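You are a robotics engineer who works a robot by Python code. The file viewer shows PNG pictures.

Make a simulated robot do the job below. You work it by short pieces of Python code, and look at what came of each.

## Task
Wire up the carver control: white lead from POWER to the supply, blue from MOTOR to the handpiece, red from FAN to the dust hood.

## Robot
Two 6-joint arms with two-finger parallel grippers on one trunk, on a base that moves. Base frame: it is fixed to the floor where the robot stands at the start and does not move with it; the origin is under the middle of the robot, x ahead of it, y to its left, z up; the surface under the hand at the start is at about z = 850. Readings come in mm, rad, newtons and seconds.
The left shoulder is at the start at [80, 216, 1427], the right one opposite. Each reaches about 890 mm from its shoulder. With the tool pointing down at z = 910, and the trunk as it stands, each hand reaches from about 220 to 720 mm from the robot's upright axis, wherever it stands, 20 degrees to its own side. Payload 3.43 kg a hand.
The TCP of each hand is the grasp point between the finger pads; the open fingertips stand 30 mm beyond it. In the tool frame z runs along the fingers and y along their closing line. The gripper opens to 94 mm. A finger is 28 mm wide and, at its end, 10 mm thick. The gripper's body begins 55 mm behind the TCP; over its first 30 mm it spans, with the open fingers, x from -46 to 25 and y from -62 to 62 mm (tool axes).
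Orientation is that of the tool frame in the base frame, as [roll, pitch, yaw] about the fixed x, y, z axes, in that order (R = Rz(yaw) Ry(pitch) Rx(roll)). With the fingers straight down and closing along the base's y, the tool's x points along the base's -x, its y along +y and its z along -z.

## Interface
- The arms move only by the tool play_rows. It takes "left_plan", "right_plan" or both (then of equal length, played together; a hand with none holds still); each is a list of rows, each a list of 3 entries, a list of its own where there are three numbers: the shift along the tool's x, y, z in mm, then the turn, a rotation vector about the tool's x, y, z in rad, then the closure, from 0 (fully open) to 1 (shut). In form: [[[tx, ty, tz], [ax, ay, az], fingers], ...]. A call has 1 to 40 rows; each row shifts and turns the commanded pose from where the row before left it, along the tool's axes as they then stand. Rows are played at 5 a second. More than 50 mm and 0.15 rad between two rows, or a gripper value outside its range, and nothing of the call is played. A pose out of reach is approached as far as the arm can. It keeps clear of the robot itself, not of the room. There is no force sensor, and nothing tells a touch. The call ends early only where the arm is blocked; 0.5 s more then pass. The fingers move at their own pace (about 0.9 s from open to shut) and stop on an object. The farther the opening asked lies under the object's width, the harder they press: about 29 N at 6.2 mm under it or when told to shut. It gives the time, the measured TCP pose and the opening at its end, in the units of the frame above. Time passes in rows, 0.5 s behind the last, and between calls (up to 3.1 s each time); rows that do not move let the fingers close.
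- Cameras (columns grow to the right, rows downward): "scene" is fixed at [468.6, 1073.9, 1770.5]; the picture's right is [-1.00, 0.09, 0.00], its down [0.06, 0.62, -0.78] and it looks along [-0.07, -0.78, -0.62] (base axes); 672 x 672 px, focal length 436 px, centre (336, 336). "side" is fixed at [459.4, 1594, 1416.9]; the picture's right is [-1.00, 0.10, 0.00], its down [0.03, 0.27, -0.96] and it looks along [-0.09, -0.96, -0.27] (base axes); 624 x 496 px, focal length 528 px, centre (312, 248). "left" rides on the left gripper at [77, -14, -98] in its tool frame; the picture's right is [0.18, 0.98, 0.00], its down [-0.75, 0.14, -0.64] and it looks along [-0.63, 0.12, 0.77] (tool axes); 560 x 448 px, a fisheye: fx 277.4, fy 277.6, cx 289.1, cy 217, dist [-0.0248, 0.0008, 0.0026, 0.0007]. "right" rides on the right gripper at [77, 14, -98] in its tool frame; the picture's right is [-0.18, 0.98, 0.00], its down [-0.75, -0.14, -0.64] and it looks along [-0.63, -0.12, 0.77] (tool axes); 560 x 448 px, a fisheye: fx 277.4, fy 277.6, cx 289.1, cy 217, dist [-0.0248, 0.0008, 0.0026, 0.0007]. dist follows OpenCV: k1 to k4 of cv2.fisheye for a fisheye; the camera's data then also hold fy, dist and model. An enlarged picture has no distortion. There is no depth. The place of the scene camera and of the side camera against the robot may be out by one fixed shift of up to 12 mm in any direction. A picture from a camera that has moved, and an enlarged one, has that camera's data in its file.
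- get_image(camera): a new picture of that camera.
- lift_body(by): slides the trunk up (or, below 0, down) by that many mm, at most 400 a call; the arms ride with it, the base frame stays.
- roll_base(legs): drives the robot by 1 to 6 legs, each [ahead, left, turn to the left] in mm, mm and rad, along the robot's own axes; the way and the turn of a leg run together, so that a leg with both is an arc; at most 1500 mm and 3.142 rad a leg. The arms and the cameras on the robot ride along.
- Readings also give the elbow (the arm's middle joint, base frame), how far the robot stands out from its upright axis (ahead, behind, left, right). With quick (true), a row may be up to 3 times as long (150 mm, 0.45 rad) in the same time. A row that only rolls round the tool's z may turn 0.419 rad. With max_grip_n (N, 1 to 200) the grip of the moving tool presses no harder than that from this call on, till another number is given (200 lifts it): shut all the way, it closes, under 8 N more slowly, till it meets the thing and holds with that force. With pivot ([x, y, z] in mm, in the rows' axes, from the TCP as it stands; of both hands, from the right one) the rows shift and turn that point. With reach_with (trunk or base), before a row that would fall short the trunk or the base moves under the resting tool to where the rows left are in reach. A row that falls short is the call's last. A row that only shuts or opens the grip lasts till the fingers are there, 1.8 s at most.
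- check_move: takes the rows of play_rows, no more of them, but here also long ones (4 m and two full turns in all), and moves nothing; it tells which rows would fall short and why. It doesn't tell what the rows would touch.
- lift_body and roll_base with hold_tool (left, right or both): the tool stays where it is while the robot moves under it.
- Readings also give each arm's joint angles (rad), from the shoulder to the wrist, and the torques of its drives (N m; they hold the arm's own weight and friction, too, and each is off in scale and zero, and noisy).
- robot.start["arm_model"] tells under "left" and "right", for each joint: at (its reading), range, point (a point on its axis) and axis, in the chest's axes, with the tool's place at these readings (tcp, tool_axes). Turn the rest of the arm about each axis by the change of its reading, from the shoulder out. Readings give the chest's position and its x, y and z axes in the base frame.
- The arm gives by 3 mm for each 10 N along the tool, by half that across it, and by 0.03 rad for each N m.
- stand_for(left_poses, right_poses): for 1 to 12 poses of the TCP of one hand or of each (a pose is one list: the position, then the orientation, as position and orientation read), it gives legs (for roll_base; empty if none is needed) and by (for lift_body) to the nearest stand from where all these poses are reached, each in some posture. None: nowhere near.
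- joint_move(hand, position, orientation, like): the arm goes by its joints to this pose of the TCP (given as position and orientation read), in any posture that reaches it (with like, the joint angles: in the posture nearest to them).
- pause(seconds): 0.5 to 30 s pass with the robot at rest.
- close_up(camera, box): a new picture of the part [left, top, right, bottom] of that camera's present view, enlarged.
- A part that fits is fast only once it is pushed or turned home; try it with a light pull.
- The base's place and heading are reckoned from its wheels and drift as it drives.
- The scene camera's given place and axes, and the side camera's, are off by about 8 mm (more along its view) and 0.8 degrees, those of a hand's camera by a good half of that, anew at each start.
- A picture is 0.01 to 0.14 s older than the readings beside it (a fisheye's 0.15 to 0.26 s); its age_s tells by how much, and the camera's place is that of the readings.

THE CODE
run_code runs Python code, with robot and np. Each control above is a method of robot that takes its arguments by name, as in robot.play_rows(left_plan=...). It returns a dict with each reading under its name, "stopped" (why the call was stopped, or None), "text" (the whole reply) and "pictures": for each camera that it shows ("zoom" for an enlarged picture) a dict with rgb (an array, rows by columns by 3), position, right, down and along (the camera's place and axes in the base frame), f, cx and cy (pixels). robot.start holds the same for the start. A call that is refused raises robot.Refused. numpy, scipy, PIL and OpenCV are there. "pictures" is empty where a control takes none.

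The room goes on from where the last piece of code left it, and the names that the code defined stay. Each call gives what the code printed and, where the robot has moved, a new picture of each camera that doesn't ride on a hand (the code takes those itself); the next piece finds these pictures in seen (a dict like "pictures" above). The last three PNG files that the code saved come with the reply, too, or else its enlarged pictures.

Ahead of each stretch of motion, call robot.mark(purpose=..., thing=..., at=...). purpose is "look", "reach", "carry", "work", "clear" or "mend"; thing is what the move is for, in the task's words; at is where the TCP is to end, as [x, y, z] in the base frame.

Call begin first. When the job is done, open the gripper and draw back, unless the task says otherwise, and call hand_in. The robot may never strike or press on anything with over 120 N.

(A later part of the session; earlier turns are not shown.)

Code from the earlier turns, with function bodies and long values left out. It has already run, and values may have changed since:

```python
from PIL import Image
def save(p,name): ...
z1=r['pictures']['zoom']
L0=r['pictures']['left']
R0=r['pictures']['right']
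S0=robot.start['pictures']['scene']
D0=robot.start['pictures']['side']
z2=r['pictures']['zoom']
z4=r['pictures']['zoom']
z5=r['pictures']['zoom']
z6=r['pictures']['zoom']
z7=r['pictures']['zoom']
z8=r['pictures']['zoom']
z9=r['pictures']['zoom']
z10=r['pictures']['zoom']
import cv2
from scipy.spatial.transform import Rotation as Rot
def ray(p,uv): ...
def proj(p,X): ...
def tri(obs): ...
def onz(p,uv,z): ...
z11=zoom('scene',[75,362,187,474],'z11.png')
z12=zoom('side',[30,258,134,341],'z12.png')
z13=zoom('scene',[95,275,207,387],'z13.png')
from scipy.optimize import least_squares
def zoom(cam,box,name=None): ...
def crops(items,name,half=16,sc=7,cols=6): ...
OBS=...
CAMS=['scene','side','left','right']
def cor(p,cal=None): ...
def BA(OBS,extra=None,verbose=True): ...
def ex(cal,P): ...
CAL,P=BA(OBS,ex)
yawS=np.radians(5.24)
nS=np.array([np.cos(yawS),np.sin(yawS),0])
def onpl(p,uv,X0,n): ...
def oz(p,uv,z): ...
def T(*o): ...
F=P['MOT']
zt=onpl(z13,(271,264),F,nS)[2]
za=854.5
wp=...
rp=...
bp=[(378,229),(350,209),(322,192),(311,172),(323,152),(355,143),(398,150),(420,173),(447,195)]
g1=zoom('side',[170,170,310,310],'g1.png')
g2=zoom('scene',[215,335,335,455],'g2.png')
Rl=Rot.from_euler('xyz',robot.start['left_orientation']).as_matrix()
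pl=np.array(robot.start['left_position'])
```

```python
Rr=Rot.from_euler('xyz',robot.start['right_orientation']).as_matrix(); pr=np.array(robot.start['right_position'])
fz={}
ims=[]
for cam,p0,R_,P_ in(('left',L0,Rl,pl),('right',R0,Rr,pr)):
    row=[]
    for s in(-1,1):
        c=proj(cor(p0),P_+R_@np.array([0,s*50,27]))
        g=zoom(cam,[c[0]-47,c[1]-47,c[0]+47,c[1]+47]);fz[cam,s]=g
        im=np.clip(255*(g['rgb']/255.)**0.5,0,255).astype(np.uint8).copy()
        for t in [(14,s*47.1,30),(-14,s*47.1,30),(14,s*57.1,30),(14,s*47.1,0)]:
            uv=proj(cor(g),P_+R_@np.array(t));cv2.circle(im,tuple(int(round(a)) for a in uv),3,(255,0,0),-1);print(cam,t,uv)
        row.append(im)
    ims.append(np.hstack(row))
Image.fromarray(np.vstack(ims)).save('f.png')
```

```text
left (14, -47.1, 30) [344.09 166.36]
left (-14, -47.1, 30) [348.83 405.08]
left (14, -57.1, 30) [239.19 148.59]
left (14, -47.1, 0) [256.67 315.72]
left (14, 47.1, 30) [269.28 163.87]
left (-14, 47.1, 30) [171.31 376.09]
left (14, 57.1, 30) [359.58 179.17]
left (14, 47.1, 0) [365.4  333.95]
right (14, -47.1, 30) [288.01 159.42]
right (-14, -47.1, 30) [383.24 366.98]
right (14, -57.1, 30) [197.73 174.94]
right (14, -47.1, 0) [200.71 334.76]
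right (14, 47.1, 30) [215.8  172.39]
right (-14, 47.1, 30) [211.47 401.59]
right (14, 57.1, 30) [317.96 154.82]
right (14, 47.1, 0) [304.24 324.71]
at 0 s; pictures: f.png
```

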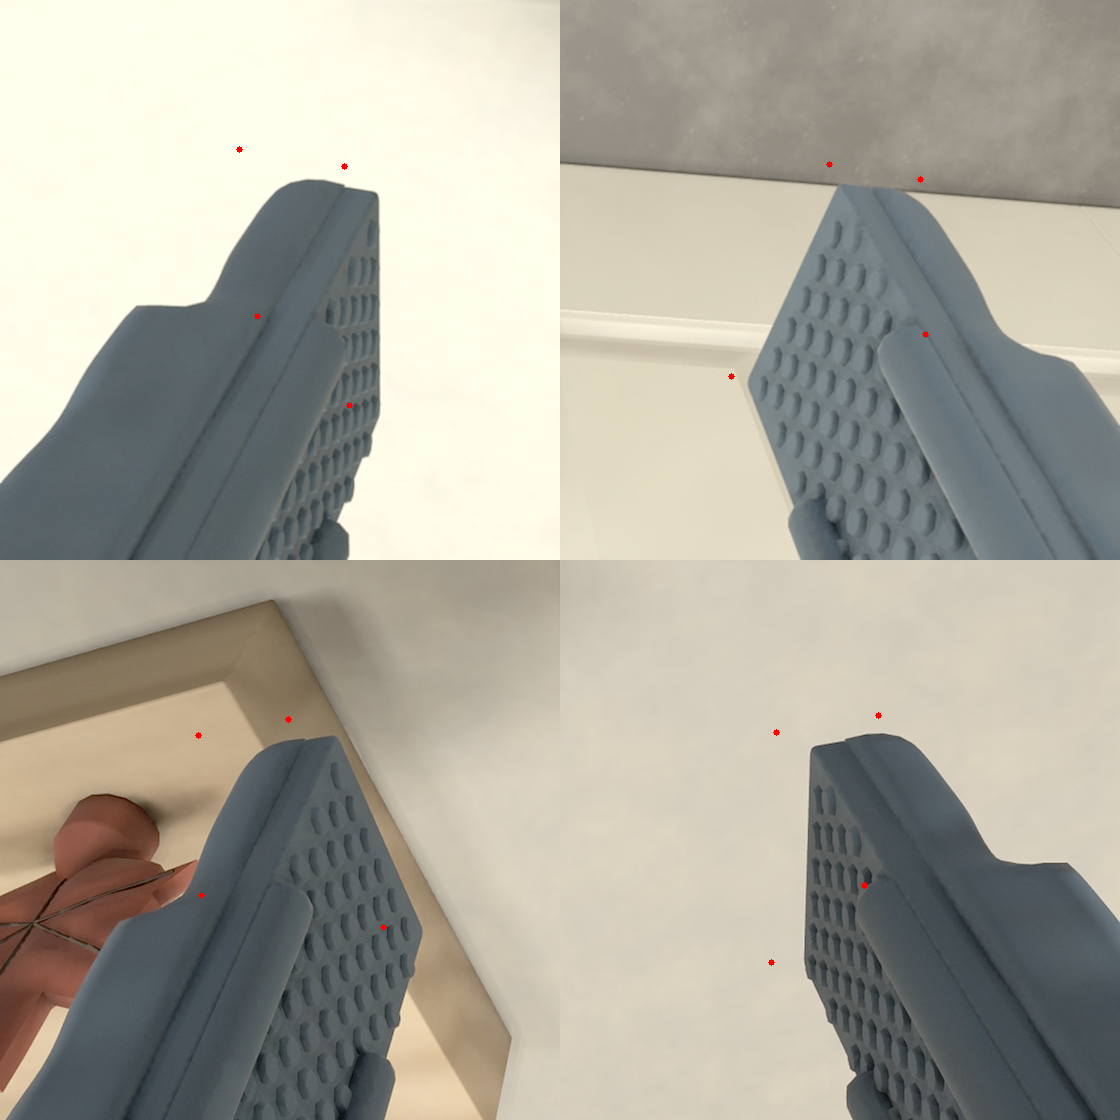

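```python
PADS=[(fz['left',-1],pl,Rl,-1,1,(378,191)),(fz['left',-1],pl,Rl,-1,-1,(380,415)),(fz['left',1],pl,Rl,1,1,(282,184)),(fz['left',1],pl,Rl,1,-1,(188,381)),
      (fz['right',-1],pr,Rr,-1,1,(335,176)),(fz['right',-1],pr,Rr,-1,-1,(422,378)),(fz['right',1],pr,Rr,1,1,(252,187)),(fz['right',1],pr,Rr,1,-1,(246,405))]
KNOWN=[(g1,pl+Rl@np.array([0,55,30]),(273,463),2.),(g2,pl+Rl@np.array([0,55,30]),(331,652),3.)]
def BA(OBS,extra=None,verbose=True):
    names=list(OBS)
    X0=[tri([(cor(p),uv) for p,uv in OBS[n]])[0] for n in names]
    def unpack(x):
        return {c:x[6*i:6*i+6] for i,c in enumerate(CAMS)},{n:x[27+3*i:30+3*i] for i,n in enumerate(names)}
    def f(x):
        cal,P=unpack(x);r=[];pad=x[24:27]
        for c in CAMS:
            st,sr=(8,0.009) if c in('scene','side') else (3,0.005)
            r+=list(cal[c][:3]/st)+list(cal[c][3:]/sr)
        r+=list((pad-[13,47.1,30])/[1.5,2,1])
        for p,P_,R_,sy,sx,uv in PADS: r+=list((proj(cor(p,cal),P_+R_@(pad*[sx,sy,1]))-uv)/2.5)
        for p,X,uv,s in KNOWN: r+=list((proj(cor(p,cal),X)-uv)/s)
        for n in names:
            for p,uv in OBS[n]:
                r+=list((proj(cor(p,cal),P[n])-uv)/p.get('sig',1.5 if 'tip' in n else 0.6))
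        if extra: r+=extra(cal,P)
        return np.array(r)
    s=least_squares(f,np.r_[np.concatenate([CAL[c] for c in CAMS]),13,47,30,np.ravel(X0)],x_scale='jac',loss='soft_l1',f_scale=2)
    cal,P=unpack(s.x); sd=np.sqrt(np.diag(np.linalg.inv(s.jac.T@s.jac)))
    if verbose:
        for i,c in enumerate(CAMS): print(c,cal[c][:3],np.degrees(cal[c][3:]),'sd',sd[6*i:6*i+3],np.degrees(sd[6*i+3:6*i+6]))
        pad=s.x[24:27];print('pad',pad,[np.linalg.norm(proj(cor(p,cal),P_+R_@(pad*[sx,sy,1]))-uv).round(1) for p,P_,R_,sy,sx,uv in PADS],[(proj(cor(p,cal),X)-uv) for p,X,uv,s_ in KNOWN])
        for i,n in enumerate(names): print(n,P[n],'sd',sd[27+3*i:30+3*i],'res',np.array([np.linalg.norm(proj(cor(p,cal),P[n])-uv) for p,uv in OBS[n]]))
    return cal,P
CAL,P=BA(OBS,ex)
```

```text
scene [ 5.04 -7.1  -5.56] [0.38 0.86 0.08] sd [3.92 3.83 3.84] [0.17 0.18 0.18]
side [10.71  1.6   2.73] [-0.38 -0.18  0.04] sd [3.33 2.86 4.71] [0.12 0.13 0.19]
left [-4.89  0.53 -1.93] [0.06 0.03 0.45] sd [0.48 0.72 1.34] [0.19 0.15 0.1 ]
right [-2.96 -0.29 -3.48] [ 0.04 -0.    0.19] sd [0.51 0.79 1.41] [0.21 0.17 0.1 ]
pad [13.55 47.2  29.98] [np.float64(0.5), np.float64(0.4), np.float64(1.6), np.float64(1.4), np.float64(0.4), np.float64(4.5), np.float64(1.9), np.float64(1.9)] [array([-0.49, -0.55]), array([ 1.92, -1.73])]
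SUP [878.67 332.1  889.78] sd [1.38 1.06 1.63] res [0.19 0.21 0.17]
POW [886.53 244.8  889.67] sd [1.36 0.95 1.55] res [0.02 0.03 0.01]
MOT [891.38 190.26 889.68] sd [1.37 0.91 1.54] res [0.09 0.21 0.02]
FAN [896.26 135.72 889.65] sd [1.39 0.83 1.54] res [0.16 0.19 0.25 0.3 ]
HP [903.29  59.16 889.6 ] sd [1.5  1.07 1.66] res [0.06 0.18 0.12]
HOOD [910.3  -20.39 889.66] sd [1.61 1.3  1.75] res [0.18 0.29 0.21]
RAtip [696.27  20.54 855.66] sd [1.15 0.85 1.37] res [0.47 0.16 0.2  0.35]
RBtip [618.35  65.42 855.32] sd [1.01 0.85 1.29] res [0.47 1.35 0.29 1.16]
W2tip [618.01 307.18 855.53] sd [0.98 1.53 1.53] res [0.25 0.31]
W1tip [598.47 220.73 855.7 ] sd [1.09 1.05 1.42] res [0.89 1.16]
B1tip [ 708.11 -157.25  855.63] sd [1.37 0.62 1.59] res [0.42 1.21 0.68]
B2tip [ 777.84 -100.96  855.48] sd [1.48 0.65 1.53] res [0.12 0.9  0.97]
at 0 s; pictures: none, as the robot has not moved
```

```python
AM=robot.start['arm_model']
def fk(h,q):
    m=AM[h];R=np.eye(3);t=np.zeros(3);pts=[]
    for i in range(7):
        a=np.array(m['axis'][i]);p=np.array(m['point'][i]);pts.append(R@p+t)
        if np.linalg.norm(a)<.5: continue
        Ri=Rot.from_rotvec(a/np.linalg.norm(a)*(q[i]-m['at'][i])).as_matrix()
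        t=t+R@(p-Ri@p);R=R@Ri
    return R@np.array(m['tcp'])+t,R@np.array(m['tool_axes']).T,pts
IDX=[0,1,3,4,5,6]
def ik(h,p,R,chest,q0,hd=0):
    Rc=Rot.from_euler('z',hd).as_matrix();pc=Rc.T@(p-chest);Rt=Rc.T@R
    def f(x):
        q=np.zeros(7);q[IDX]=x;a,b,_=fk(h,q)
        return np.r_[a-pc,300*Rot.from_matrix(b.T@Rt).as_rotvec()]
    s=least_squares(f,np.array(q0)[IDX],method='lm');q=np.zeros(7);q[IDX]=s.x
    rg=np.array(AM[h]['range']);mg=np.minimum(q-rg[:,0],rg[:,1]-q)[IDX]
    return q,np.linalg.norm(s.fun),mg
def toolR(psi,th):
    psi,th=np.radians([psi,th]);d=np.array([np.cos(psi),np.sin(psi),0]);Z=np.array([0,0,1.])
    z=np.sin(th)*d-np.cos(th)*Z;x=-np.cos(th)*d-np.sin(th)*Z
    return np.array([x,np.cross(z,x),z]).T
def tcp_for(shoulder,psi,th,low=5.3,back=3.):
    # shoulder: point on plug axis at the body's front; pad's low corner `low` under the axis, front corner `back` behind the shoulder
    R=toolR(psi,th);d=np.array([np.cos(np.radians(psi)),np.sin(np.radians(psi)),0])
    lo=R@np.array([14,0,30.]);fr=R@np.array([-14,0,30.])
    return np.array(shoulder)+d*(-back-fr@d)+np.array([0,0,-low-lo[2]]),R
za=855.6
PL={'W1':([605,218,za],169),'W2':([624,305,za],168),'B1':([726,-178,za],130),'B2':([796,-121,za],130),'RA':([701,29,za],-110),'RB':([622,75,za],-112)}
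def ev(h,sh,psi,th,chest):
    p,R=tcp_for(sh,psi,th);s=1 if h=='left' else -1
    az=np.arctan2(p[1]-chest[1]-s*216,p[0]-chest[0]-80)
    q0=np.array([s*az,.6,0,1.2,0,-1.6,np.radians(psi)-az]);q0[0]=az if h=='left' else -az
    q,e,mg=ik(h,p,R,chest,q0);return q,e,mg.min()
for chest in ([150,0,1426],[180,60,1426],[180,135,1450],[220,135,1450],[220,60,1450]):
    chest=np.array(chest,float);print(chest)
    for h,nm,psi,th in[('left','W1',169,12),('left','W1',-191,12),('left','W2',168,12),('right','B2',130,12),('right','B1',130,28),('right','RA',-110,12),('right','RB',-112,28),('left','RA',-110,12),('left','RB',-112,28)]:
        q,e,m=ev(h,PL[nm][0],psi,th,chest);print('  ',h,nm,psi,th,q,round(e,1),round(m,2))
    for h,nm,th in[('left','SUP',12),('left','POW',12),('right','MOT',12),('right','HP',28),('right','FAN',12),('right','HOOD',28),('left','FAN',12),('left','HOOD',28)]:
        q,e,m=ev(h,P[nm],5.24,th,chest);print('  ',h,nm,th,q,round(e,1),round(m,2))
```

```text
[ 150.    0. 1426.]
   left W1 169 12 [-0.02  0.23  0.    1.45 -0.04 -1.9   2.96] 0.0 0.04
   left W1 -191 12 [-0.02  0.23  0.    1.45 -0.04 -1.9  -3.32] 0.0 -0.32
   left W2 168 12 [ 0.16  0.31  0.    1.35 -0.08 -1.85  2.75] 0.0 0.15
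   right B2 130 12 [-0.07  0.95  0.    0.22  0.18 -1.28  4.03] 13.4 -1.03
   right B1 130 28 [ 0.1   0.88  0.    0.28  0.33 -1.53  3.84] 0.0 -0.84
   right RA -110 12 [-0.56  0.78  0.    0.55 -0.13 -1.5  -3.79] 0.0 -0.79
   right RB -112 28 [-0.75  0.92  0.    0.22 -0.2  -1.57 -3.54] 13.1 -0.54
   left RA -110 12 [-0.25  0.45  0.    1.13  0.21 -1.6  -1.67] 0.0 0.4
   left RB -112 28 [-0.05  0.24  0.    1.39  0.47 -1.78 -1.84] 0.0 0.23
   left SUP 12 [ 0.19  0.8   0.    0.63  0.02 -1.22 -0.1 ] 0.0 0.59
   left POW 12 [ 0.04  0.78  0.    0.65 -0.01 -1.23  0.06] 0.0 0.62
   right MOT 12 [-0.59  1.04  0.    0.22 -0.11 -0.95  0.54] 86.1 0.18
   right HP 28 [-0.45  0.97  0.    0.22 -0.24 -0.74  0.5 ] 6.6 0.18
   right FAN 12 [-0.52  1.03  0.    0.22 -0.1  -0.96  0.47] 66.3 0.18
   right HOOD 28 [-0.32  0.77  0.    0.61 -0.13 -0.91  0.28] 0.0 0.58
   left FAN 12 [-0.14  0.92  0.    0.39 -0.05 -1.1   0.25] 0.0 0.35
   left HOOD 28 [-0.42  0.97  0.    0.22 -0.33 -0.78  0.7 ] 6.2 0.18
[ 180.   60. 1426.]
   left W1 169 12 [-0.17  0.17  0.    1.55 -0.   -1.92  3.12] 0.0 -0.12
   left W1 -191 12 [-0.17  0.17  0.    1.55 -0.   -1.92 -3.17] 0.0 -0.16
   left W2 168 12 [ 0.04  0.2   0.    1.5  -0.05 -1.9   2.88] 0.0 0.1
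   right B2 130 12 [ 0.03  0.76  0.    0.58  0.16 -1.49  3.96] 0.0 -0.96
   right B1 130 28 [ 0.21  0.68  0.    0.67  0.3  -1.75  3.79] 0.0 -0.79
   right RA -110 12 [-0.49  0.51  0.    1.04 -0.14 -1.7  -3.88] 0.0 -0.88
   right RB -112 28 [-0.7   0.57  0.    0.88 -0.23 -1.88 -3.65] 0.0 -0.64
   left RA -110 12 [-0.38  0.42  0.    1.19  0.21 -1.6  -1.53] 0.0 0.41
   left RB -112 28 [-0.2   0.17  0.    1.48  0.49 -1.73 -1.69] 0.0 0.28
   left SUP 12 [ 0.09  0.61  0.    0.97 -0.   -1.37  0.  ] 0.0 0.63
   left POW 12 [-0.07  0.64  0.    0.92 -0.03 -1.35  0.16] 0.0 0.65
   right MOT 12 [-0.54  1.02  0.    0.22 -0.1  -0.99  0.49] 39.9 0.18
   right HP 28 [-0.37  0.62  0.    0.89 -0.15 -1.04  0.33] 0.0 0.85
   right FAN 12 [-0.46  1.01  0.    0.22 -0.09 -1.    0.41] 22.4 0.18
   right HOOD 28 [-0.23  0.56  0.    1.01 -0.07 -1.08  0.16] 0.0 0.93
   left FAN 12 [-0.25  0.77  0.    0.68 -0.07 -1.25  0.36] 0.0 0.65
   left HOOD 28 [-0.53  0.97  0.    0.22 -0.38 -0.81  0.83] 6.8 0.18
[ 180.  135. 1450.]
   left W1 169 12 [-0.34  0.22  0.    1.4   0.03 -1.83  3.3 ] 0.0 -0.29
   left W1 -191 12 [-0.34  0.22  0.    1.4   0.03 -1.83 -2.99] 0.0 0.01
   left W2 168 12 [-0.14  0.22  0.    1.41 -0.02 -1.83  3.07] 0.0 -0.07
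   right B2 130 12 [ 0.15  0.91  0.    0.22  0.14 -1.28  3.81] 5.9 -0.81
   right B1 130 28 [ 0.34  0.88  0.    0.22  0.24 -1.51  3.61] 10.6 -0.61
   right RA -110 12 [-0.35  0.41  0.    1.12 -0.16 -1.67 -4.01] 0.0 -1.01
   right RB -112 28 [-0.59  0.41  0.    1.06 -0.28 -1.87 -3.77] 0.0 -0.77
   left RA -110 12 [-0.51  0.55  0.    0.89  0.21 -1.41 -1.44] 0.0 0.6
   left RB -112 28 [-0.37  0.24  0.    1.31  0.49 -1.56 -1.59] 0.0 0.45
   left SUP 12 [-0.04  0.62  0.    0.88 -0.03 -1.29  0.14] 0.0 0.71
   left POW 12 [-0.2   0.71  0.    0.72 -0.06 -1.23  0.3 ] 0.0 0.69
   right MOT 12 [-0.44  0.97  0.    0.22 -0.08 -0.96  0.38] 21.7 0.18
   right HP 28 [-0.24  0.55  0.    0.94 -0.08 -1.01  0.18] 0.0 0.91
   right FAN 12 [-0.35  0.97  0.    0.22 -0.06 -0.97  0.29] 8.8 0.18
   right HOOD 28 [-0.09  0.52  0.    0.99 -0.   -1.02  0.  ] 0.0 0.95
   left FAN 12 [-0.37  0.97  0.    0.22 -0.11 -0.98  0.51] 11.7 0.18
   left HOOD 28 [-0.62  0.96  0.    0.22 -0.42 -0.78  0.94] 50.2 0.18
[ 220.  135. 1450.]
   left W1 169 12 [-0.37  0.11  0.    1.54  0.04 -1.86  3.33] 0.0 -0.33
   left W1 -191 12 [-0.37  0.11  0.    1.54  0.04 -1.86 -2.95] 0.0 0.05
   left W2 168 12 [-0.15  0.1   0.    1.55 -0.01 -1.86  3.08] 0.0 -0.08
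   right B2 130 12 [ 0.17  0.62  0.    0.77  0.14 -1.55  3.83] 0.0 -0.83
   right B1 130 28 [ 0.36  0.64  0.    0.68  0.23 -1.75  3.64] 0.0 -0.64
   right RA -110 12 [-0.38  0.29  0.    1.3  -0.16 -1.73 -3.99] 0.0 -0.99
   right RB -112 28 [-0.64  0.3   0.    1.22 -0.27 -1.94 -3.74] 0.0 -0.74
   left RA -110 12 [-0.55  0.42  0.    1.11  0.21 -1.49 -1.38] 0.0 0.52
   left RB -112 28 [-0.41  0.13  0.    1.46  0.49 -1.58 -1.54] 0.0 0.43
   left SUP 12 [-0.05  0.46  0.    1.14 -0.03 -1.4   0.14] 0.0 0.61
   left POW 12 [-0.21  0.53  0.    1.03 -0.06 -1.36  0.31] 0.0 0.64
   right MOT 12 [-0.47  0.82  0.    0.51 -0.08 -1.13  0.4 ] 0.0 0.47
   right HP 28 [-0.26  0.41  0.    1.17 -0.09 -1.1   0.19] 0.0 0.91
   right FAN 12 [-0.38  0.7   0.    0.73 -0.06 -1.23  0.3 ] 0.0 0.7
   right HOOD 28 [-0.1   0.38  0.    1.21 -0.   -1.11  0.01] 0.0 0.9
   left FAN 12 [-0.39  0.72  0.    0.69 -0.1  -1.23  0.51] 0.0 0.66
   left HOOD 28 [-0.66  0.95  0.    0.22 -0.44 -0.81  1.  ] 24.6 0.18
[ 220.   60. 1450.]
   left W1 169 12 [-0.19  0.05  0.    1.61 -0.   -1.87  3.14] 0.0 -0.14
   left W1 -191 12 [-0.19  0.05  0.    1.61 -0.   -1.87 -3.15] 0.0 -0.14
   left W2 168 12 [ 0.04  0.09  0.    1.57 -0.05 -1.86  2.88] 0.0 0.12
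   right B2 130 12 [ 0.03  0.58  0.    0.83  0.16 -1.56  3.97] 0.0 -0.97
   right B1 130 28 [ 0.23  0.53  0.    0.87  0.29 -1.79  3.79] 0.0 -0.79
   right RA -110 12 [-0.53  0.4   0.    1.14 -0.13 -1.7  -3.84] 0.0 -0.84
   right RB -112 28 [-0.75  0.47  0.    0.96 -0.21 -1.88 -3.59] 0.0 -0.59
   left RA -110 12 [-0.41  0.31  0.    1.28  0.21 -1.57 -1.51] 0.0 0.44
   left RB -112 28 [-0.22  0.06  0.    1.54  0.48 -1.67 -1.7 ] 0.0 0.33
   left SUP 12 [ 0.1   0.47  0.    1.13  0.   -1.39 -0.01] 0.0 0.61
   left POW 12 [-0.07  0.49  0.    1.09 -0.03 -1.38  0.16] 0.0 0.63
   right MOT 12 [-0.57  0.97  0.    0.22 -0.11 -0.97  0.53] 22.7 0.18
   right HP 28 [-0.4   0.49  0.    1.04 -0.16 -1.07  0.36] 0.0 0.94
   right FAN 12 [-0.49  0.96  0.    0.22 -0.1  -0.98  0.45] 4.4 0.18
   right HOOD 28 [-0.25  0.43  0.    1.14 -0.08 -1.09  0.18] 0.0 0.92
   left FAN 12 [-0.27  0.6   0.    0.91 -0.08 -1.32  0.37] 0.0 0.69
   left HOOD 28 [-0.56  0.76  0.    0.57 -0.36 -0.96  0.81] 0.0 0.53
at 0 s; pictures: none, as the robot has not moved
```

```python
def ev(h,sh,psi,th,chest,up=0):
    p,R=tcp_for(sh,psi,th);p=p+[0,0,up];s=1 if h=='left' else -1
    az=np.arctan2(p[1]-chest[1]-s*216,p[0]-chest[0]-80)
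    q0=np.array([s*az,.6,0,1.2,0,-1.6,s*(np.radians(psi)-az)])
    q,e,mg=ik(h,p,R,chest,q0);return q,e,mg.min()
for chest in ([240,0,1426],[260,-10,1426],[240,-20,1400]):
    chest=np.array(chest,float);print(chest)
    for h,nm,psi,th in[('left','W1',169,12),('left','W2',168,12),('right','B2',130,12),('right','B1',130,28),('right','RA',-110,12),('right','RB',-112,28),('left','RA',-110,12),('left','RB',-112,28)]:
        q,e,m=ev(h,PL[nm][0],psi,th,chest);q2,e2,m2=ev(h,PL[nm][0],psi,th,chest,50);print('  ',h,nm,psi,th,q,round(e,1),round(m,2),'up50',round(m2,2))
    for h,nm,th in[('left','SUP',12),('left','POW',12),('right','MOT',12),('right','HP',28),('right','FAN',12),('right','HOOD',28),('left','FAN',12),('left','HOOD',28)]:
        q,e,m=ev(h,P[nm],5.24,th,chest);print('  ',h,nm,th,q,round(e,1),round(m,2))
    print('hold right',ik('right',pr,Rr,chest,AM['right']['at']))
print('peg',T((z1,(467,83)),(D0,(189,233))),'board top corner',T((z1,(457,158)),(z9,(386,53))),'stand twig',T((z1,(360,39)),(z4,(506,70))))
print(robot.check_move.__doc__)
```

```text
[ 240.    0. 1426.]
   left W1 169 12 [-0.03 -0.02  0.    1.77 -0.04 -1.96  2.97] 0.0 0.03 up50 -0.1
   left W2 168 12 [ 0.2   0.06  0.    1.68 -0.09 -1.93  2.71] 0.0 0.08 up50 -0.08
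   right B2 130 12 [-0.09  0.49  0.    1.07  0.17 -1.68 -2.18] 0.0 0.33 up50 0.17
   right B1 130 28 [ 0.12  0.39  0.    1.16  0.35 -1.91 -2.33] 0.0 0.1 up50 -0.05
   right RA -110 12 [-0.65  0.44  0.    1.15 -0.11 -1.76  2.56] 0.0 0.24 up50 0.09
   right RB -112 28 [-0.86  0.57  0.    0.88 -0.16 -1.91  2.8 ] 0.0 0.1 up50 -0.08
   left RA -110 12 [-0.3   0.18  0.    1.52  0.21 -1.71 -1.59] 0.0 0.29 up50 0.14
   left RB -112 28 [-0.07 -0.02  0.    1.71  0.48 -1.82 -1.8 ] 0.0 0.18 up50 0.05
   left SUP 12 [ 0.22  0.43  0.    1.26  0.03 -1.49 -0.13] 0.0 0.52
   left POW 12 [ 0.05  0.42  0.    1.28 -0.01 -1.5   0.05] 0.0 0.51
   right MOT 12 [-0.67  1.01  0.    0.22 -0.13 -1.02  0.63] 27.6 0.18
   right HP 28 [-0.52  0.51  0.    1.08 -0.22 -1.15  0.47] 0.0 0.86
   right FAN 12 [-0.59  1.    0.    0.22 -0.12 -1.03  0.55] 5.4 0.18
   right HOOD 28 [-0.38  0.42  0.    1.23 -0.14 -1.18  0.31] 0.0 0.82
   left FAN 12 [-0.17  0.48  0.    1.2  -0.05 -1.47  0.26] 0.0 0.53
   left HOOD 28 [-0.49  0.51  0.    1.09 -0.28 -1.19  0.63] 0.0 0.82
hold right (array([-0.23, -0.09,  0.  ,  2.24, -0.  , -2.15,  0.23]), np.float64(3.3507533299109534e-13), array([ 1.64,  1.06,  0.32,  2.86, -0.14,  2.77]))
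[ 260.  -10. 1426.]
   left W1 169 12 [-0.   -0.07  0.    1.82 -0.04 -1.96  2.94] 0.0 0.05 up50 -0.11
   left W2 168 12 [ 0.24  0.01  0.    1.74 -0.1  -1.93  2.67] 0.0 0.07 up50 -0.08
   right B2 130 12 [-0.11  0.42  0.    1.17  0.18 -1.71 -2.15] 0.0 0.29 up50 0.14
   right B1 130 28 [ 0.1   0.33  0.    1.26  0.36 -1.93 -2.3 ] 0.0 0.07 up50 -0.07
   right RA -110 12 [-0.69  0.41  0.    1.2  -0.11 -1.79  2.6 ] 0.0 0.22 up50 0.06
   right RB -112 28 [-0.9   0.55  0.    0.92 -0.14 -1.93  2.84] 0.0 0.08 up50 -0.1
   left RA -110 12 [-0.29  0.12  0.    1.6   0.21 -1.73 -1.6 ] 0.0 0.27 up50 0.12
   left RB -112 28 [-0.04 -0.07  0.    1.77  0.48 -1.84 -1.82] 0.0 0.17 up50 0.03
   left SUP 12 [ 0.25  0.38  0.    1.35  0.03 -1.52 -0.16] 0.0 0.48
   left POW 12 [ 0.07  0.36  0.    1.38 -0.   -1.53  0.02] 0.0 0.48
   right MOT 12 [-0.7   1.01  0.    0.22 -0.14 -1.03  0.66] 20.3 0.18
   right HP 28 [-0.56  0.47  0.    1.15 -0.23 -1.18  0.51] 0.0 0.82
   right FAN 12 [-0.63  0.9   0.    0.42 -0.12 -1.14  0.57] 0.0 0.38
   right HOOD 28 [-0.41  0.37  0.    1.3  -0.16 -1.21  0.34] 0.0 0.79
   left FAN 12 [-0.15  0.41  0.    1.31 -0.05 -1.51  0.24] 0.0 0.5
   left HOOD 28 [-0.49  0.43  0.    1.21 -0.28 -1.24  0.62] 0.0 0.77
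hold right (array([-0.28, -0.14,  0.  ,  2.29, -0.  , -2.15,  0.28]), np.float64(2.1351196011191075e-13), array([ 1.58,  1.01,  0.28,  2.86, -0.14,  2.72]))
[ 240.  -20. 1400.]
   left W1 169 12 [ 0.03 -0.01  0.    1.84 -0.05 -2.03  2.9 ] 0.0 -0.03 up50 -0.18
   left W2 168 12 [ 0.25  0.07  0.    1.74 -0.1  -2.    2.64] 0.0 0.0 up50 -0.15
   right B2 130 12 [-0.12  0.49  0.    1.15  0.18 -1.75 -2.12] 0.0 0.25 up50 0.1
   right B1 130 28 [ 0.08  0.38  0.    1.26  0.37 -1.98 -2.26] 0.0 0.03 up50 -0.11
   right RA -110 12 [-0.68  0.48  0.    1.17 -0.11 -1.83  2.58] 0.0 0.18 up50 0.03
   right RB -112 28 [-0.89  0.61  0.    0.89 -0.15 -1.96  2.82] 0.0 0.04 up50 -0.13
   left RA -110 12 [-0.25  0.17  0.    1.62  0.21 -1.81 -1.62] 0.0 0.2 up50 0.05
   left RB -112 28 [-0.01 -0.02  0.    1.79  0.48 -1.92 -1.81] 0.0 0.09 up50 -0.05
   left SUP 12 [ 0.26  0.45  0.    1.32  0.03 -1.56 -0.16] 0.0 0.44
   left POW 12 [ 0.09  0.43  0.    1.35 -0.   -1.57  0.01] 0.0 0.43
   right MOT 12 [-0.69  1.06  0.    0.22 -0.13 -1.06  0.65] 28.0 0.18
   right HP 28 [-0.55  0.54  0.    1.11 -0.22 -1.22  0.49] 0.0 0.79
   right FAN 12 [-0.62  1.04  0.    0.22 -0.12 -1.08  0.58] 4.6 0.18
   right HOOD 28 [-0.41  0.44  0.    1.28 -0.16 -1.25  0.33] 0.0 0.75
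   left FAN 12 [-0.13  0.47  0.    1.29 -0.05 -1.56  0.22] 0.0 0.45
   left HOOD 28 [-0.45  0.47  0.    1.22 -0.26 -1.28  0.57] 0.0 0.73
hold right (array([-0.3 , -0.04,  0.  ,  2.28, -0.  , -2.24,  0.3 ]), np.float64(2.143599962510222e-13), array([ 1.57,  1.11,  0.29,  2.86, -0.23,  2.71]))
peg (array([ 721.01, -317.1 ,  937.32]), array([3.13, 3.13])) board top corner (array([ 740.68, -264.01,  866.71]), array([0.6, 0.6])) stand twig (array([ 859.44, -410.67,  950.75]), array([1.29, 1.29]))
None
at 0 s; pictures: none, as the robot has not moved
```

```python
res=[]
for bx in (260,290,320):
  for by in (-20,0):
    for bz in (1450,1475,1500):
        chest=np.array([bx,by,bz],float);ms=[]
        for h,nm,psi,th in[('left','W1',169,10),('left','W2',168,10),('right','B2',130,10),('right','B1',130,27),('left','RA',-110,10),('left','RB',-112,27)]:
            q,e,m=ev(h,PL[nm][0],psi,th,chest,50);ms.append(m if e<.1 else -e)
        for h,nm,th in[('left','SUP',10),('right','MOT',10),('right','HP',27),('left','FAN',10),('left','HOOD',27)]:
            q,e,m=ev(h,P[nm],5.24,th,chest);ms.append(m if e<.1 else -e)
        print(chest,np.array(ms))
```

```text
[ 260.  -20. 1450.] [ -0.     0.02   0.23   0.01   0.19   0.09   0.54 -39.56   0.9    0.55   0.83]
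[ 260.  -20. 1475.] [  0.08   0.1    0.3    0.08   0.27   0.16   0.62 -50.19   0.86   0.63   0.91]
[ 260.  -20. 1500.] [  0.1    0.18   0.39   0.16   0.34   0.23   0.71 -61.55   0.71   0.72   0.88]
[ 260.    0. 1450.] [ -0.     0.02   0.22  -0.01   0.2    0.11   0.53 -29.6    0.88   0.55   0.84]
[ 260.    0. 1475.] [  0.03   0.09   0.29   0.07   0.28   0.18   0.61 -40.33   0.93   0.63   0.93]
[ 260.    0. 1500.] [  0.03   0.17   0.38   0.15   0.36   0.25   0.7  -51.79   0.8    0.72   0.82]
[ 290.  -20. 1450.] [  0.     0.02   0.18  -0.03   0.18   0.09   0.49 -21.98   0.84   0.5    0.78]
[ 290.  -20. 1475.] [  0.08   0.1    0.26   0.04   0.25   0.16   0.57 -32.77   0.92   0.58   0.86]
[ 290.  -20. 1500.] [  0.1    0.17   0.34   0.12   0.33   0.23   0.66 -44.3    0.9    0.66   0.94]
[ 290.    0. 1450.] [ -0.     0.01   0.17  -0.04   0.19   0.12   0.49 -11.73   0.82   0.5    0.78]
[ 290.    0. 1475.] [  0.03   0.09   0.25   0.03   0.27   0.19   0.57 -22.64   0.91   0.58   0.86]
[ 290.    0. 1500.] [  0.03   0.17   0.33   0.11   0.34   0.26   0.65 -34.28   0.97   0.66   0.95]
[ 320.  -20. 1450.] [ 0.01  0.02  0.15 -0.06  0.17  0.1   0.46 -5.06  0.79  0.46  0.73]
[ 320.  -20. 1475.] [  0.09   0.1    0.22   0.02   0.25   0.17   0.53 -16.02   0.87   0.54   0.81]
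[ 320.  -20. 1500.] [  0.1    0.18   0.3    0.09   0.33   0.24   0.61 -27.73   0.95   0.62   0.89]
[ 320.    0. 1450.] [ 0.01  0.02  0.14 -0.07  0.18  0.13  0.45  0.45  0.78  0.46  0.74]
[ 320.    0. 1475.] [ 0.03  0.1   0.21  0.    0.26  0.2   0.53 -5.61  0.86  0.54  0.81]
[ 320.    0. 1500.] [  0.02   0.17   0.29   0.08   0.34   0.27   0.61 -17.44   0.94   0.62   0.9 ]
at 0 s; pictures: none, as the robot has not moved
```

```python
for chest in ([310,95,1486],[320,90,1486],[300,100,1486],[320,100,1496]):
    chest=np.array(chest,float);ms=[]
    for h,nm,psi,th in[('left','W1',-189,10),('left','W2',167,10),('right','B2',130,10),('right','B1',130,27),('left','RA',-110,10),('left','RB',-112,27),('right','RA',-110,10),('right','RB',-112,27)]:
        q,e,m=ev(h,PL[nm][0],psi,th,chest,50);q2,e2,m2=ev(h,PL[nm][0],psi,th,chest,0);ms.append((m if e<.1 else -e,m2))
        if nm[0]=='W':print(nm,q)
    print(chest,np.array(ms).T);ms=[]
    for h,nm,th in[('left','SUP',10),('left','POW',10),('right','MOT',10),('right','HP',27),('left','FAN',10),('left','HOOD',27),('right','FAN',10),('right','HOOD',27)]:
        q,e,m=ev(h,P[nm],5.24,th,chest);ms.append(m if e<.1 else -e)
    print(np.array(ms))
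from scipy.interpolate import PchipInterpolator
def rows_from(p0,R0,poses):
    rows=[];p,R=np.array(p0,float),R0
    for q,Q,g in poses:
        rows.append([(R.T@(q-p)).tolist(),Rot.from_matrix(R.T@Q).as_rotvec().tolist(),float(np.clip(g,0,1))]);p,R=q,Q
    return rows
def sample(W,v=40,w=0.135,n=None,ease=3):
    # W rows: x,y,z,psi,theta,closure ; smooth path through them
    W=np.array(W,float)
    d=np.maximum(np.linalg.norm(np.diff(W[:,:3],axis=0),axis=1)/v,np.radians(np.linalg.norm(np.diff(W[:,3:5],axis=0),axis=1))/w)+1e-3
    u=np.r_[0,np.cumsum(d)];f=PchipInterpolator(u,W)
    uu=np.linspace(0,u[-1],600);X=f(uu)
    c=np.r_[0,np.cumsum(np.maximum(np.linalg.norm(np.diff(X[:,:3],axis=0),axis=1)/v,np.radians(np.linalg.norm(np.diff(X[:,3:5],axis=0),axis=1))/w)+1e-9)]
    def prof(n):
        k=np.arange(n);return np.minimum(1,np.minimum((k+1)/(ease+.5),(n-k)/(ease+.5)))
    if n is None:
        n=2
        while prof(n).sum()<c[-1]: n+=1
    s=np.cumsum(prof(n));s=s/s[-1]*c[-1]
    return f(np.interp(s,c,uu))
def toposes(X): return [(x[:3],toolR(x[3],x[4]),x[5]) for x in X]
CMD={'left':np.r_[pl,0,0,0],'right':np.r_[pr,0,0,0]}
def mk(h,X): return rows_from(CMD[h][:3],toolR(*CMD[h][3:5]),toposes(X))
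def meas(r,h): return np.array(r[h+'_position']),Rot.from_euler('xyz',r[h+'_orientation']).as_matrix()
def report(r,hs=('left','right')):
    print('stopped',r['stopped'],'clock',r['clock'],'base',r['robot x, y, heading'],'chest',r['chest position'])
    for h in hs:
        p,R=meas(r,h);print(h,p,'err',p-CMD[h][:3],'roterr deg',np.degrees(Rot.from_matrix(R@toolR(*CMD[h][3:5]).T).as_rotvec()),'w',r[h+'_gripper_width'],'q',r[h+'_joint angles'],'tau',r[h+'_joint torques'])
def play(plans,**kw):
    global LAST
    r=robot.play_rows(**{h+'_plan':mk(h,X) for h,X in plans.items()},**kw)
    for h,X in plans.items(): CMD[h]=np.array(X[-1],float)
    LAST=r;report(r,list(plans))
    if r['stopped']: print(r['text'])
    return r
def check(plans): print(robot.check_move(**{h+'_plan':mk(h,X) for h,X in plans.items()})['text'])
def clo(w): return 1-w/94.2
```

```text
W1 [-0.36 -0.18  0.    1.9   0.04 -1.89 -2.93]
W2 [-0.06 -0.18  0.    1.9  -0.03 -1.89  2.97]
[ 310.   95. 1486.] [[ 0.07  0.03  0.23  0.    0.36  0.36  0.17 -0.06]
 [ 0.06  0.03  0.39  0.17  0.51  0.5   0.32  0.1 ]]
[0.56 0.57 0.75 0.89 0.61 0.8  0.68 0.89]
W1 [-0.35 -0.21  0.    1.93  0.04 -1.89 -2.94]
W2 [-0.05 -0.21  0.    1.93 -0.03 -1.89  2.96]
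[ 320.   90. 1486.] [[ 0.06  0.05  0.22 -0.01  0.35  0.37  0.16 -0.07]
 [ 0.06  0.04  0.38  0.15  0.51  0.5   0.32  0.1 ]]
[0.55 0.56 0.73 0.88 0.6  0.88 0.67 0.88]
W1 [-0.36 -0.15  0.    1.87  0.04 -1.89 -2.93]
W2 [-0.08 -0.15  0.    1.88 -0.03 -1.9   2.99]
[ 300.  100. 1486.] [[ 0.07  0.02  0.24  0.02  0.36  0.36  0.17 -0.05]
 [ 0.07  0.01  0.41  0.18  0.52  0.5   0.33  0.11]]
[0.57 0.59 0.74 0.9  0.64 0.71 0.7  0.9 ]
W1 [-0.39 -0.2   0.    1.89  0.04 -1.86 -2.9 ]
W2 [-0.08 -0.21  0.    1.89 -0.03 -1.86  2.99]
[ 320.  100. 1496.] [[ 0.1   0.01  0.25  0.02  0.39  0.41  0.19 -0.04]
 [ 0.09  0.    0.41  0.19  0.55  0.55  0.35  0.12]]
[0.58 0.59 0.75 0.91 0.63 0.77 0.69 0.92]
at 0 s; pictures: none, as the robot has not moved
```

```python
gW1,_=tcp_for([605,218,za],-190,10)
hovL=gW1+[4,0,48]; hovR=np.array([730,-110,960.]); DB=np.array([315,88,0.])
print(gW1,hovL)
robot.mark(purpose='reach',thing='white lead plug',at=hovL.tolist())
r=robot.lift_body(by=64)
for h in CMD: CMD[h][2]+=64
report(r)
XL=sample([CMD['left'],[*(hovL-DB),-190,10,clo(46)]],w=0.145)
XR=sample([CMD['right'],[*(hovR-DB),130,10,clo(46)]],n=len(XL))
print(len(XL));check({'left':XL,'right':XR})
```

```text
[626.66 214.18 882.28] [630.66 214.18 930.28]
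stopped None clock 1.4 base [-0.6, -1.1, -0.002] chest [0.8, 0.8, 1487.2]
left [ 530.8  396.2 1063.6] err [-0.1 -0.7  0.6] roterr deg [-0.15  0.06 -0.03] w 94.1 q [0.382, 0.419, 0.0, 1.574, 0.0, -1.993, -0.382] tau [-0.13, 15.97, -0.15, 6.36, -0.14, -0.19, 0.08]
right [ 599.8 -150.3 1063.1] err [-1.6 -0.8 -0.2] roterr deg [-0.03 -0.    0.03] w 94.4 q [-0.124, 0.524, 0.0, 1.403, 0.0, -1.927, 0.124] tau [-1.64, 17.15, -1.66, 9.33, 0.09, -0.39, 0.1]
26
every row is in reach
at 1 s; pictures: scene, side
```

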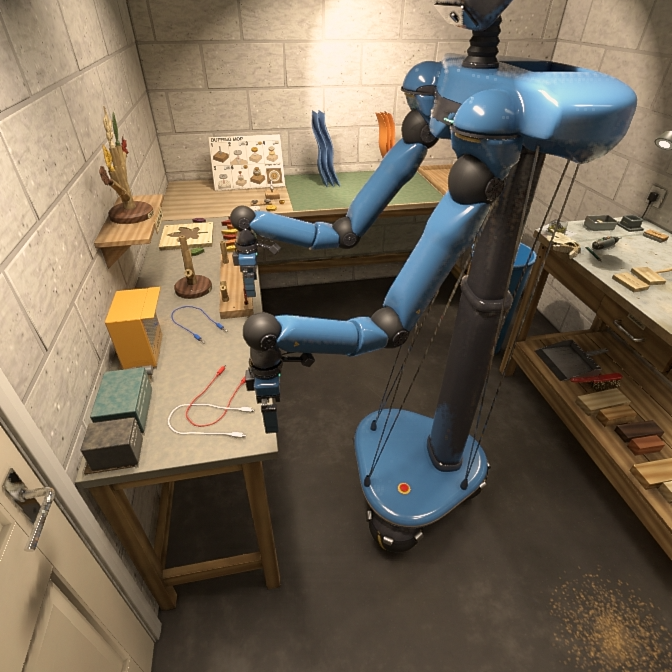

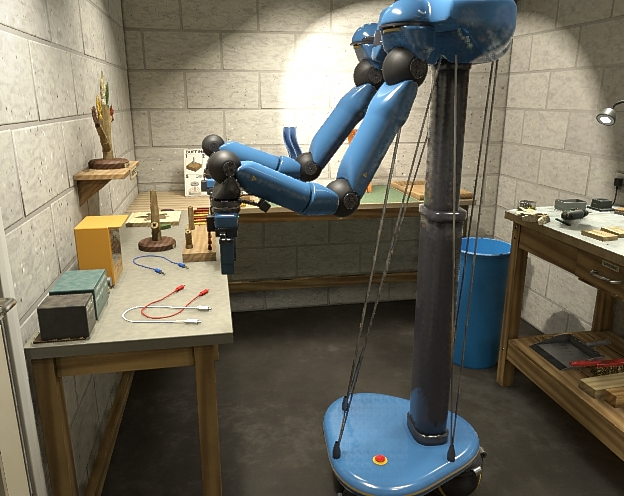

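```python
r=play({'left':XL,'right':XR})
print(r['stands out'])
```

```text
stopped None clock 7.1 base [-0.6, -1.1, -0.002] chest [0.9, 0.6, 1487.2]
left [316.5 126.4 930.2] err [ 0.84  0.22 -0.08] roterr deg [-0.1  -0.07 -0.01] w 51.1 q [-0.34, -0.19, 0.0, 1.902, 0.03, -1.881, -2.971] tau [-0.78, 4.69, -0.1, 6.62, -0.02, -0.16, 0.1]
right [ 411.2 -201.1  960.4] err [-3.8 -3.1  0.4] roterr deg [ 0.3  -0.23 -0.03] w 45.9 q [0.038, -0.002, 0.0, 1.803, 0.143, -1.911, -2.269] tau [-2.1, 8.55, -1.54, 8.75, 0.16, -0.46, 0.18]
[483.0, 332.0, 305.0, 311.0]
at 7 s; pictures: scene, side
```

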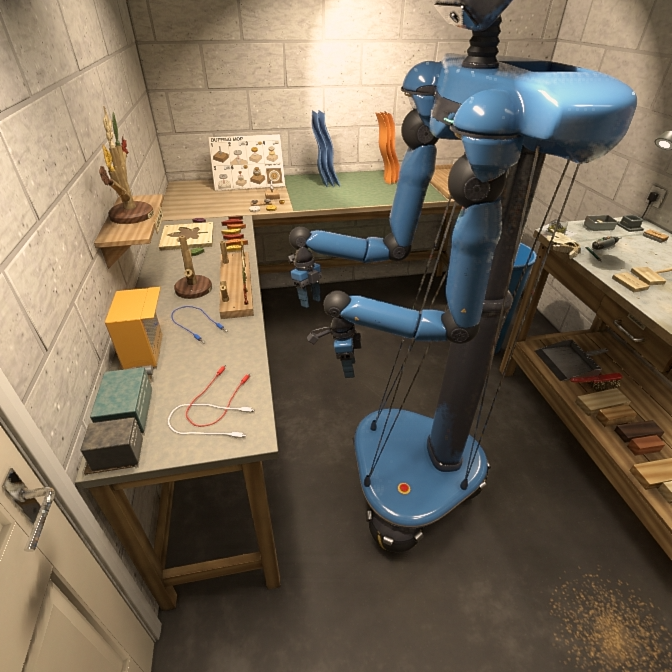

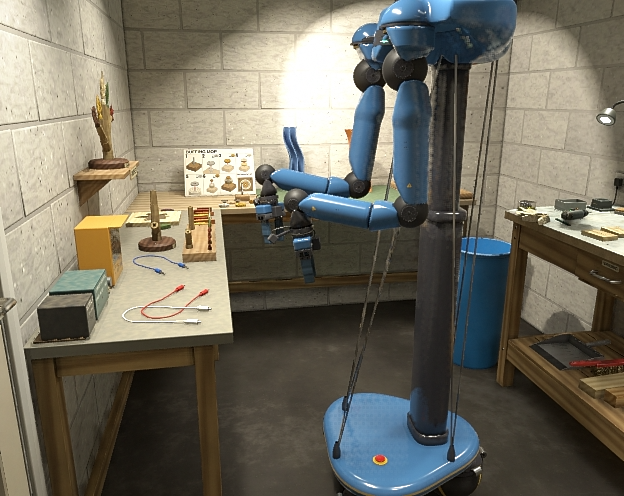

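```python
r=robot.roll_base(legs=[[315.5,89,0.0]])
for h in CMD: CMD[h][:3]+=DB
report(r)
def img(cam,name=None):
    p=robot.get_image(camera=cam)['pictures'][cam];p['cam']=cam
    if name: save(p,name)
    return p
L1=img('left','L1.png');R1=img('right','R1.png');r1=r
```

```text
stopped None clock 10.4 base [316.6, 86.3, -0.005] chest [314.9, 86.7, 1488.6]
left [631.4 211.1 932.3] err [ 0.74 -3.08  2.02] roterr deg [-0.1  -0.07 -0.13] w 46.0 q [-0.339, -0.19, 0.0, 1.902, 0.031, -1.883, -2.971] tau [-0.42, 4.23, 0.08, 6.55, -0.11, -0.18, 0.09]
right [ 726.7 -115.7  960.4] err [-3.3 -5.7  0.4] roterr deg [ 0.42 -0.28 -0.22] w 45.9 q [0.038, -0.002, 0.0, 1.803, 0.143, -1.911, -2.269] tau [-2.01, 7.74, -1.75, 9.39, 0.18, -0.29, 0.14]
at 10 s; pictures: scene, side, L1.png, R1.png
```

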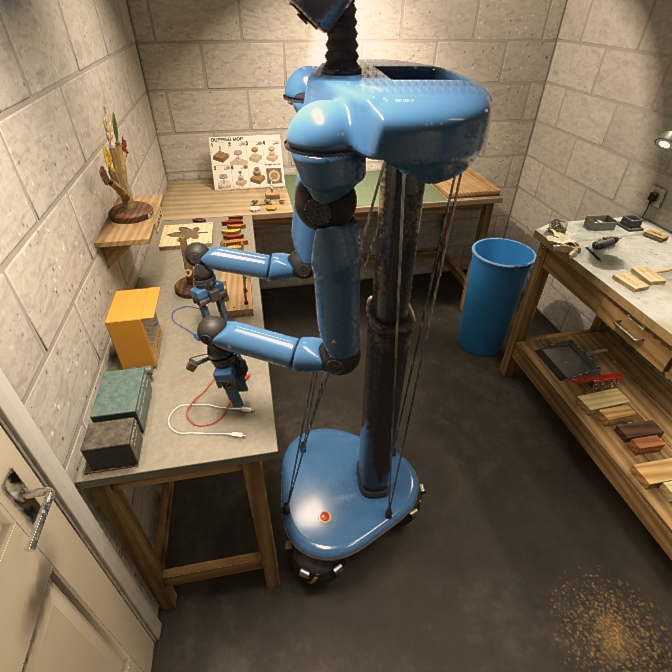

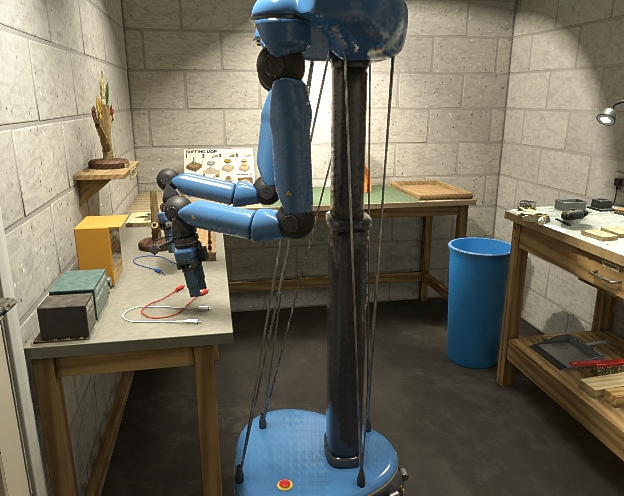

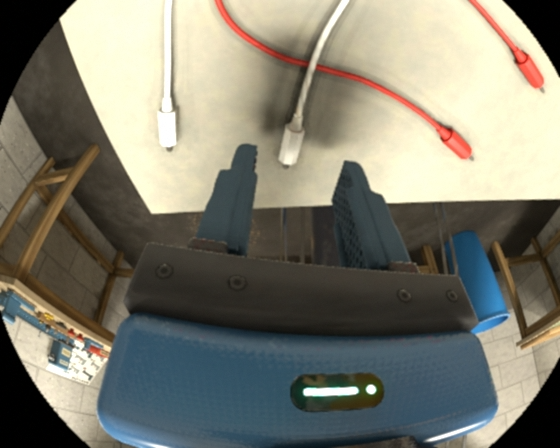

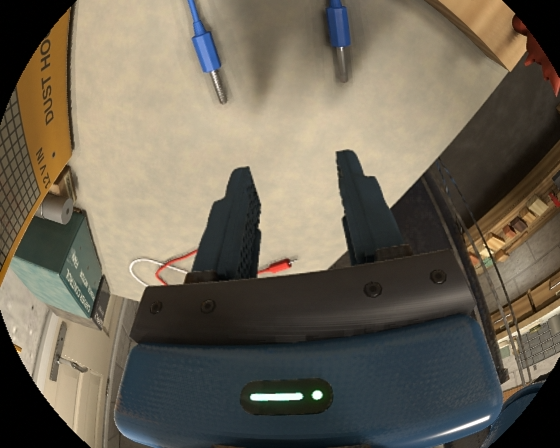

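```python
a1=zoom('left',[243,90,337,184],'a1.png')
a2=zoom('left',[120,75,214,169]); a3=zoom('left',[410,95,504,189]); a4=zoom('left',[466,20,560,114])
b1=zoom('right',[30,225,124,319]); b2=zoom('right',[15,135,109,229]); b3=zoom('right',[165,20,259,114]); b4=zoom('right',[292,0,386,94])
def sheet(ps,name,cols=2):
    ims=[p['rgb'] if isinstance(p,dict) else p for p in ps];H=max(i.shape[0] for i in ims);W=max(i.shape[1] for i in ims)
    ims=[np.pad(i,((0,H-i.shape[0]),(0,W-i.shape[1]),(0,0))) for i in ims]
    while len(ims)%cols: ims.append(np.zeros_like(ims[0]))
    Image.fromarray(np.vstack([np.hstack(ims[i:i+cols]) for i in range(0,len(ims),cols)])).save(name)
sheet([a1,a2,a3,a4],'a1.png');sheet([b1,b2,b3,b4],'b1.png')
for p,ns in((a1,['W1tip']),(a2,['W2tip']),(a3,['RBtip']),(a4,['RAtip']),(b1,['SUP','POW','MOT','FAN']),(b2,['HP','HOOD']),(b3,['B2tip']),(b4,['B1tip'])):
    for n in ns: print(n,proj(cor(p),P[n]),p['f'])
```

```text
W1tip [253.61 448.02] 1467.9
W2tip [349.55 430.  ] 1076.2
RBtip [314.71 365.74] 872.4
RAtip [378.55 446.18] 333.7
SUP [446.5  322.86] 659.4
POW [416.33 267.42] 659.4
MOT [391.59 222.04] 659.4
FAN [360.03 164.06] 659.4
HP [368.18 393.26] 610.6
HOOD [268.81 211.06] 610.6
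B2tip [358.06 483.33] 972.4
B1tip [238.19 480.16] 922.6
at 10 s; pictures: a1.png, b1.png
```

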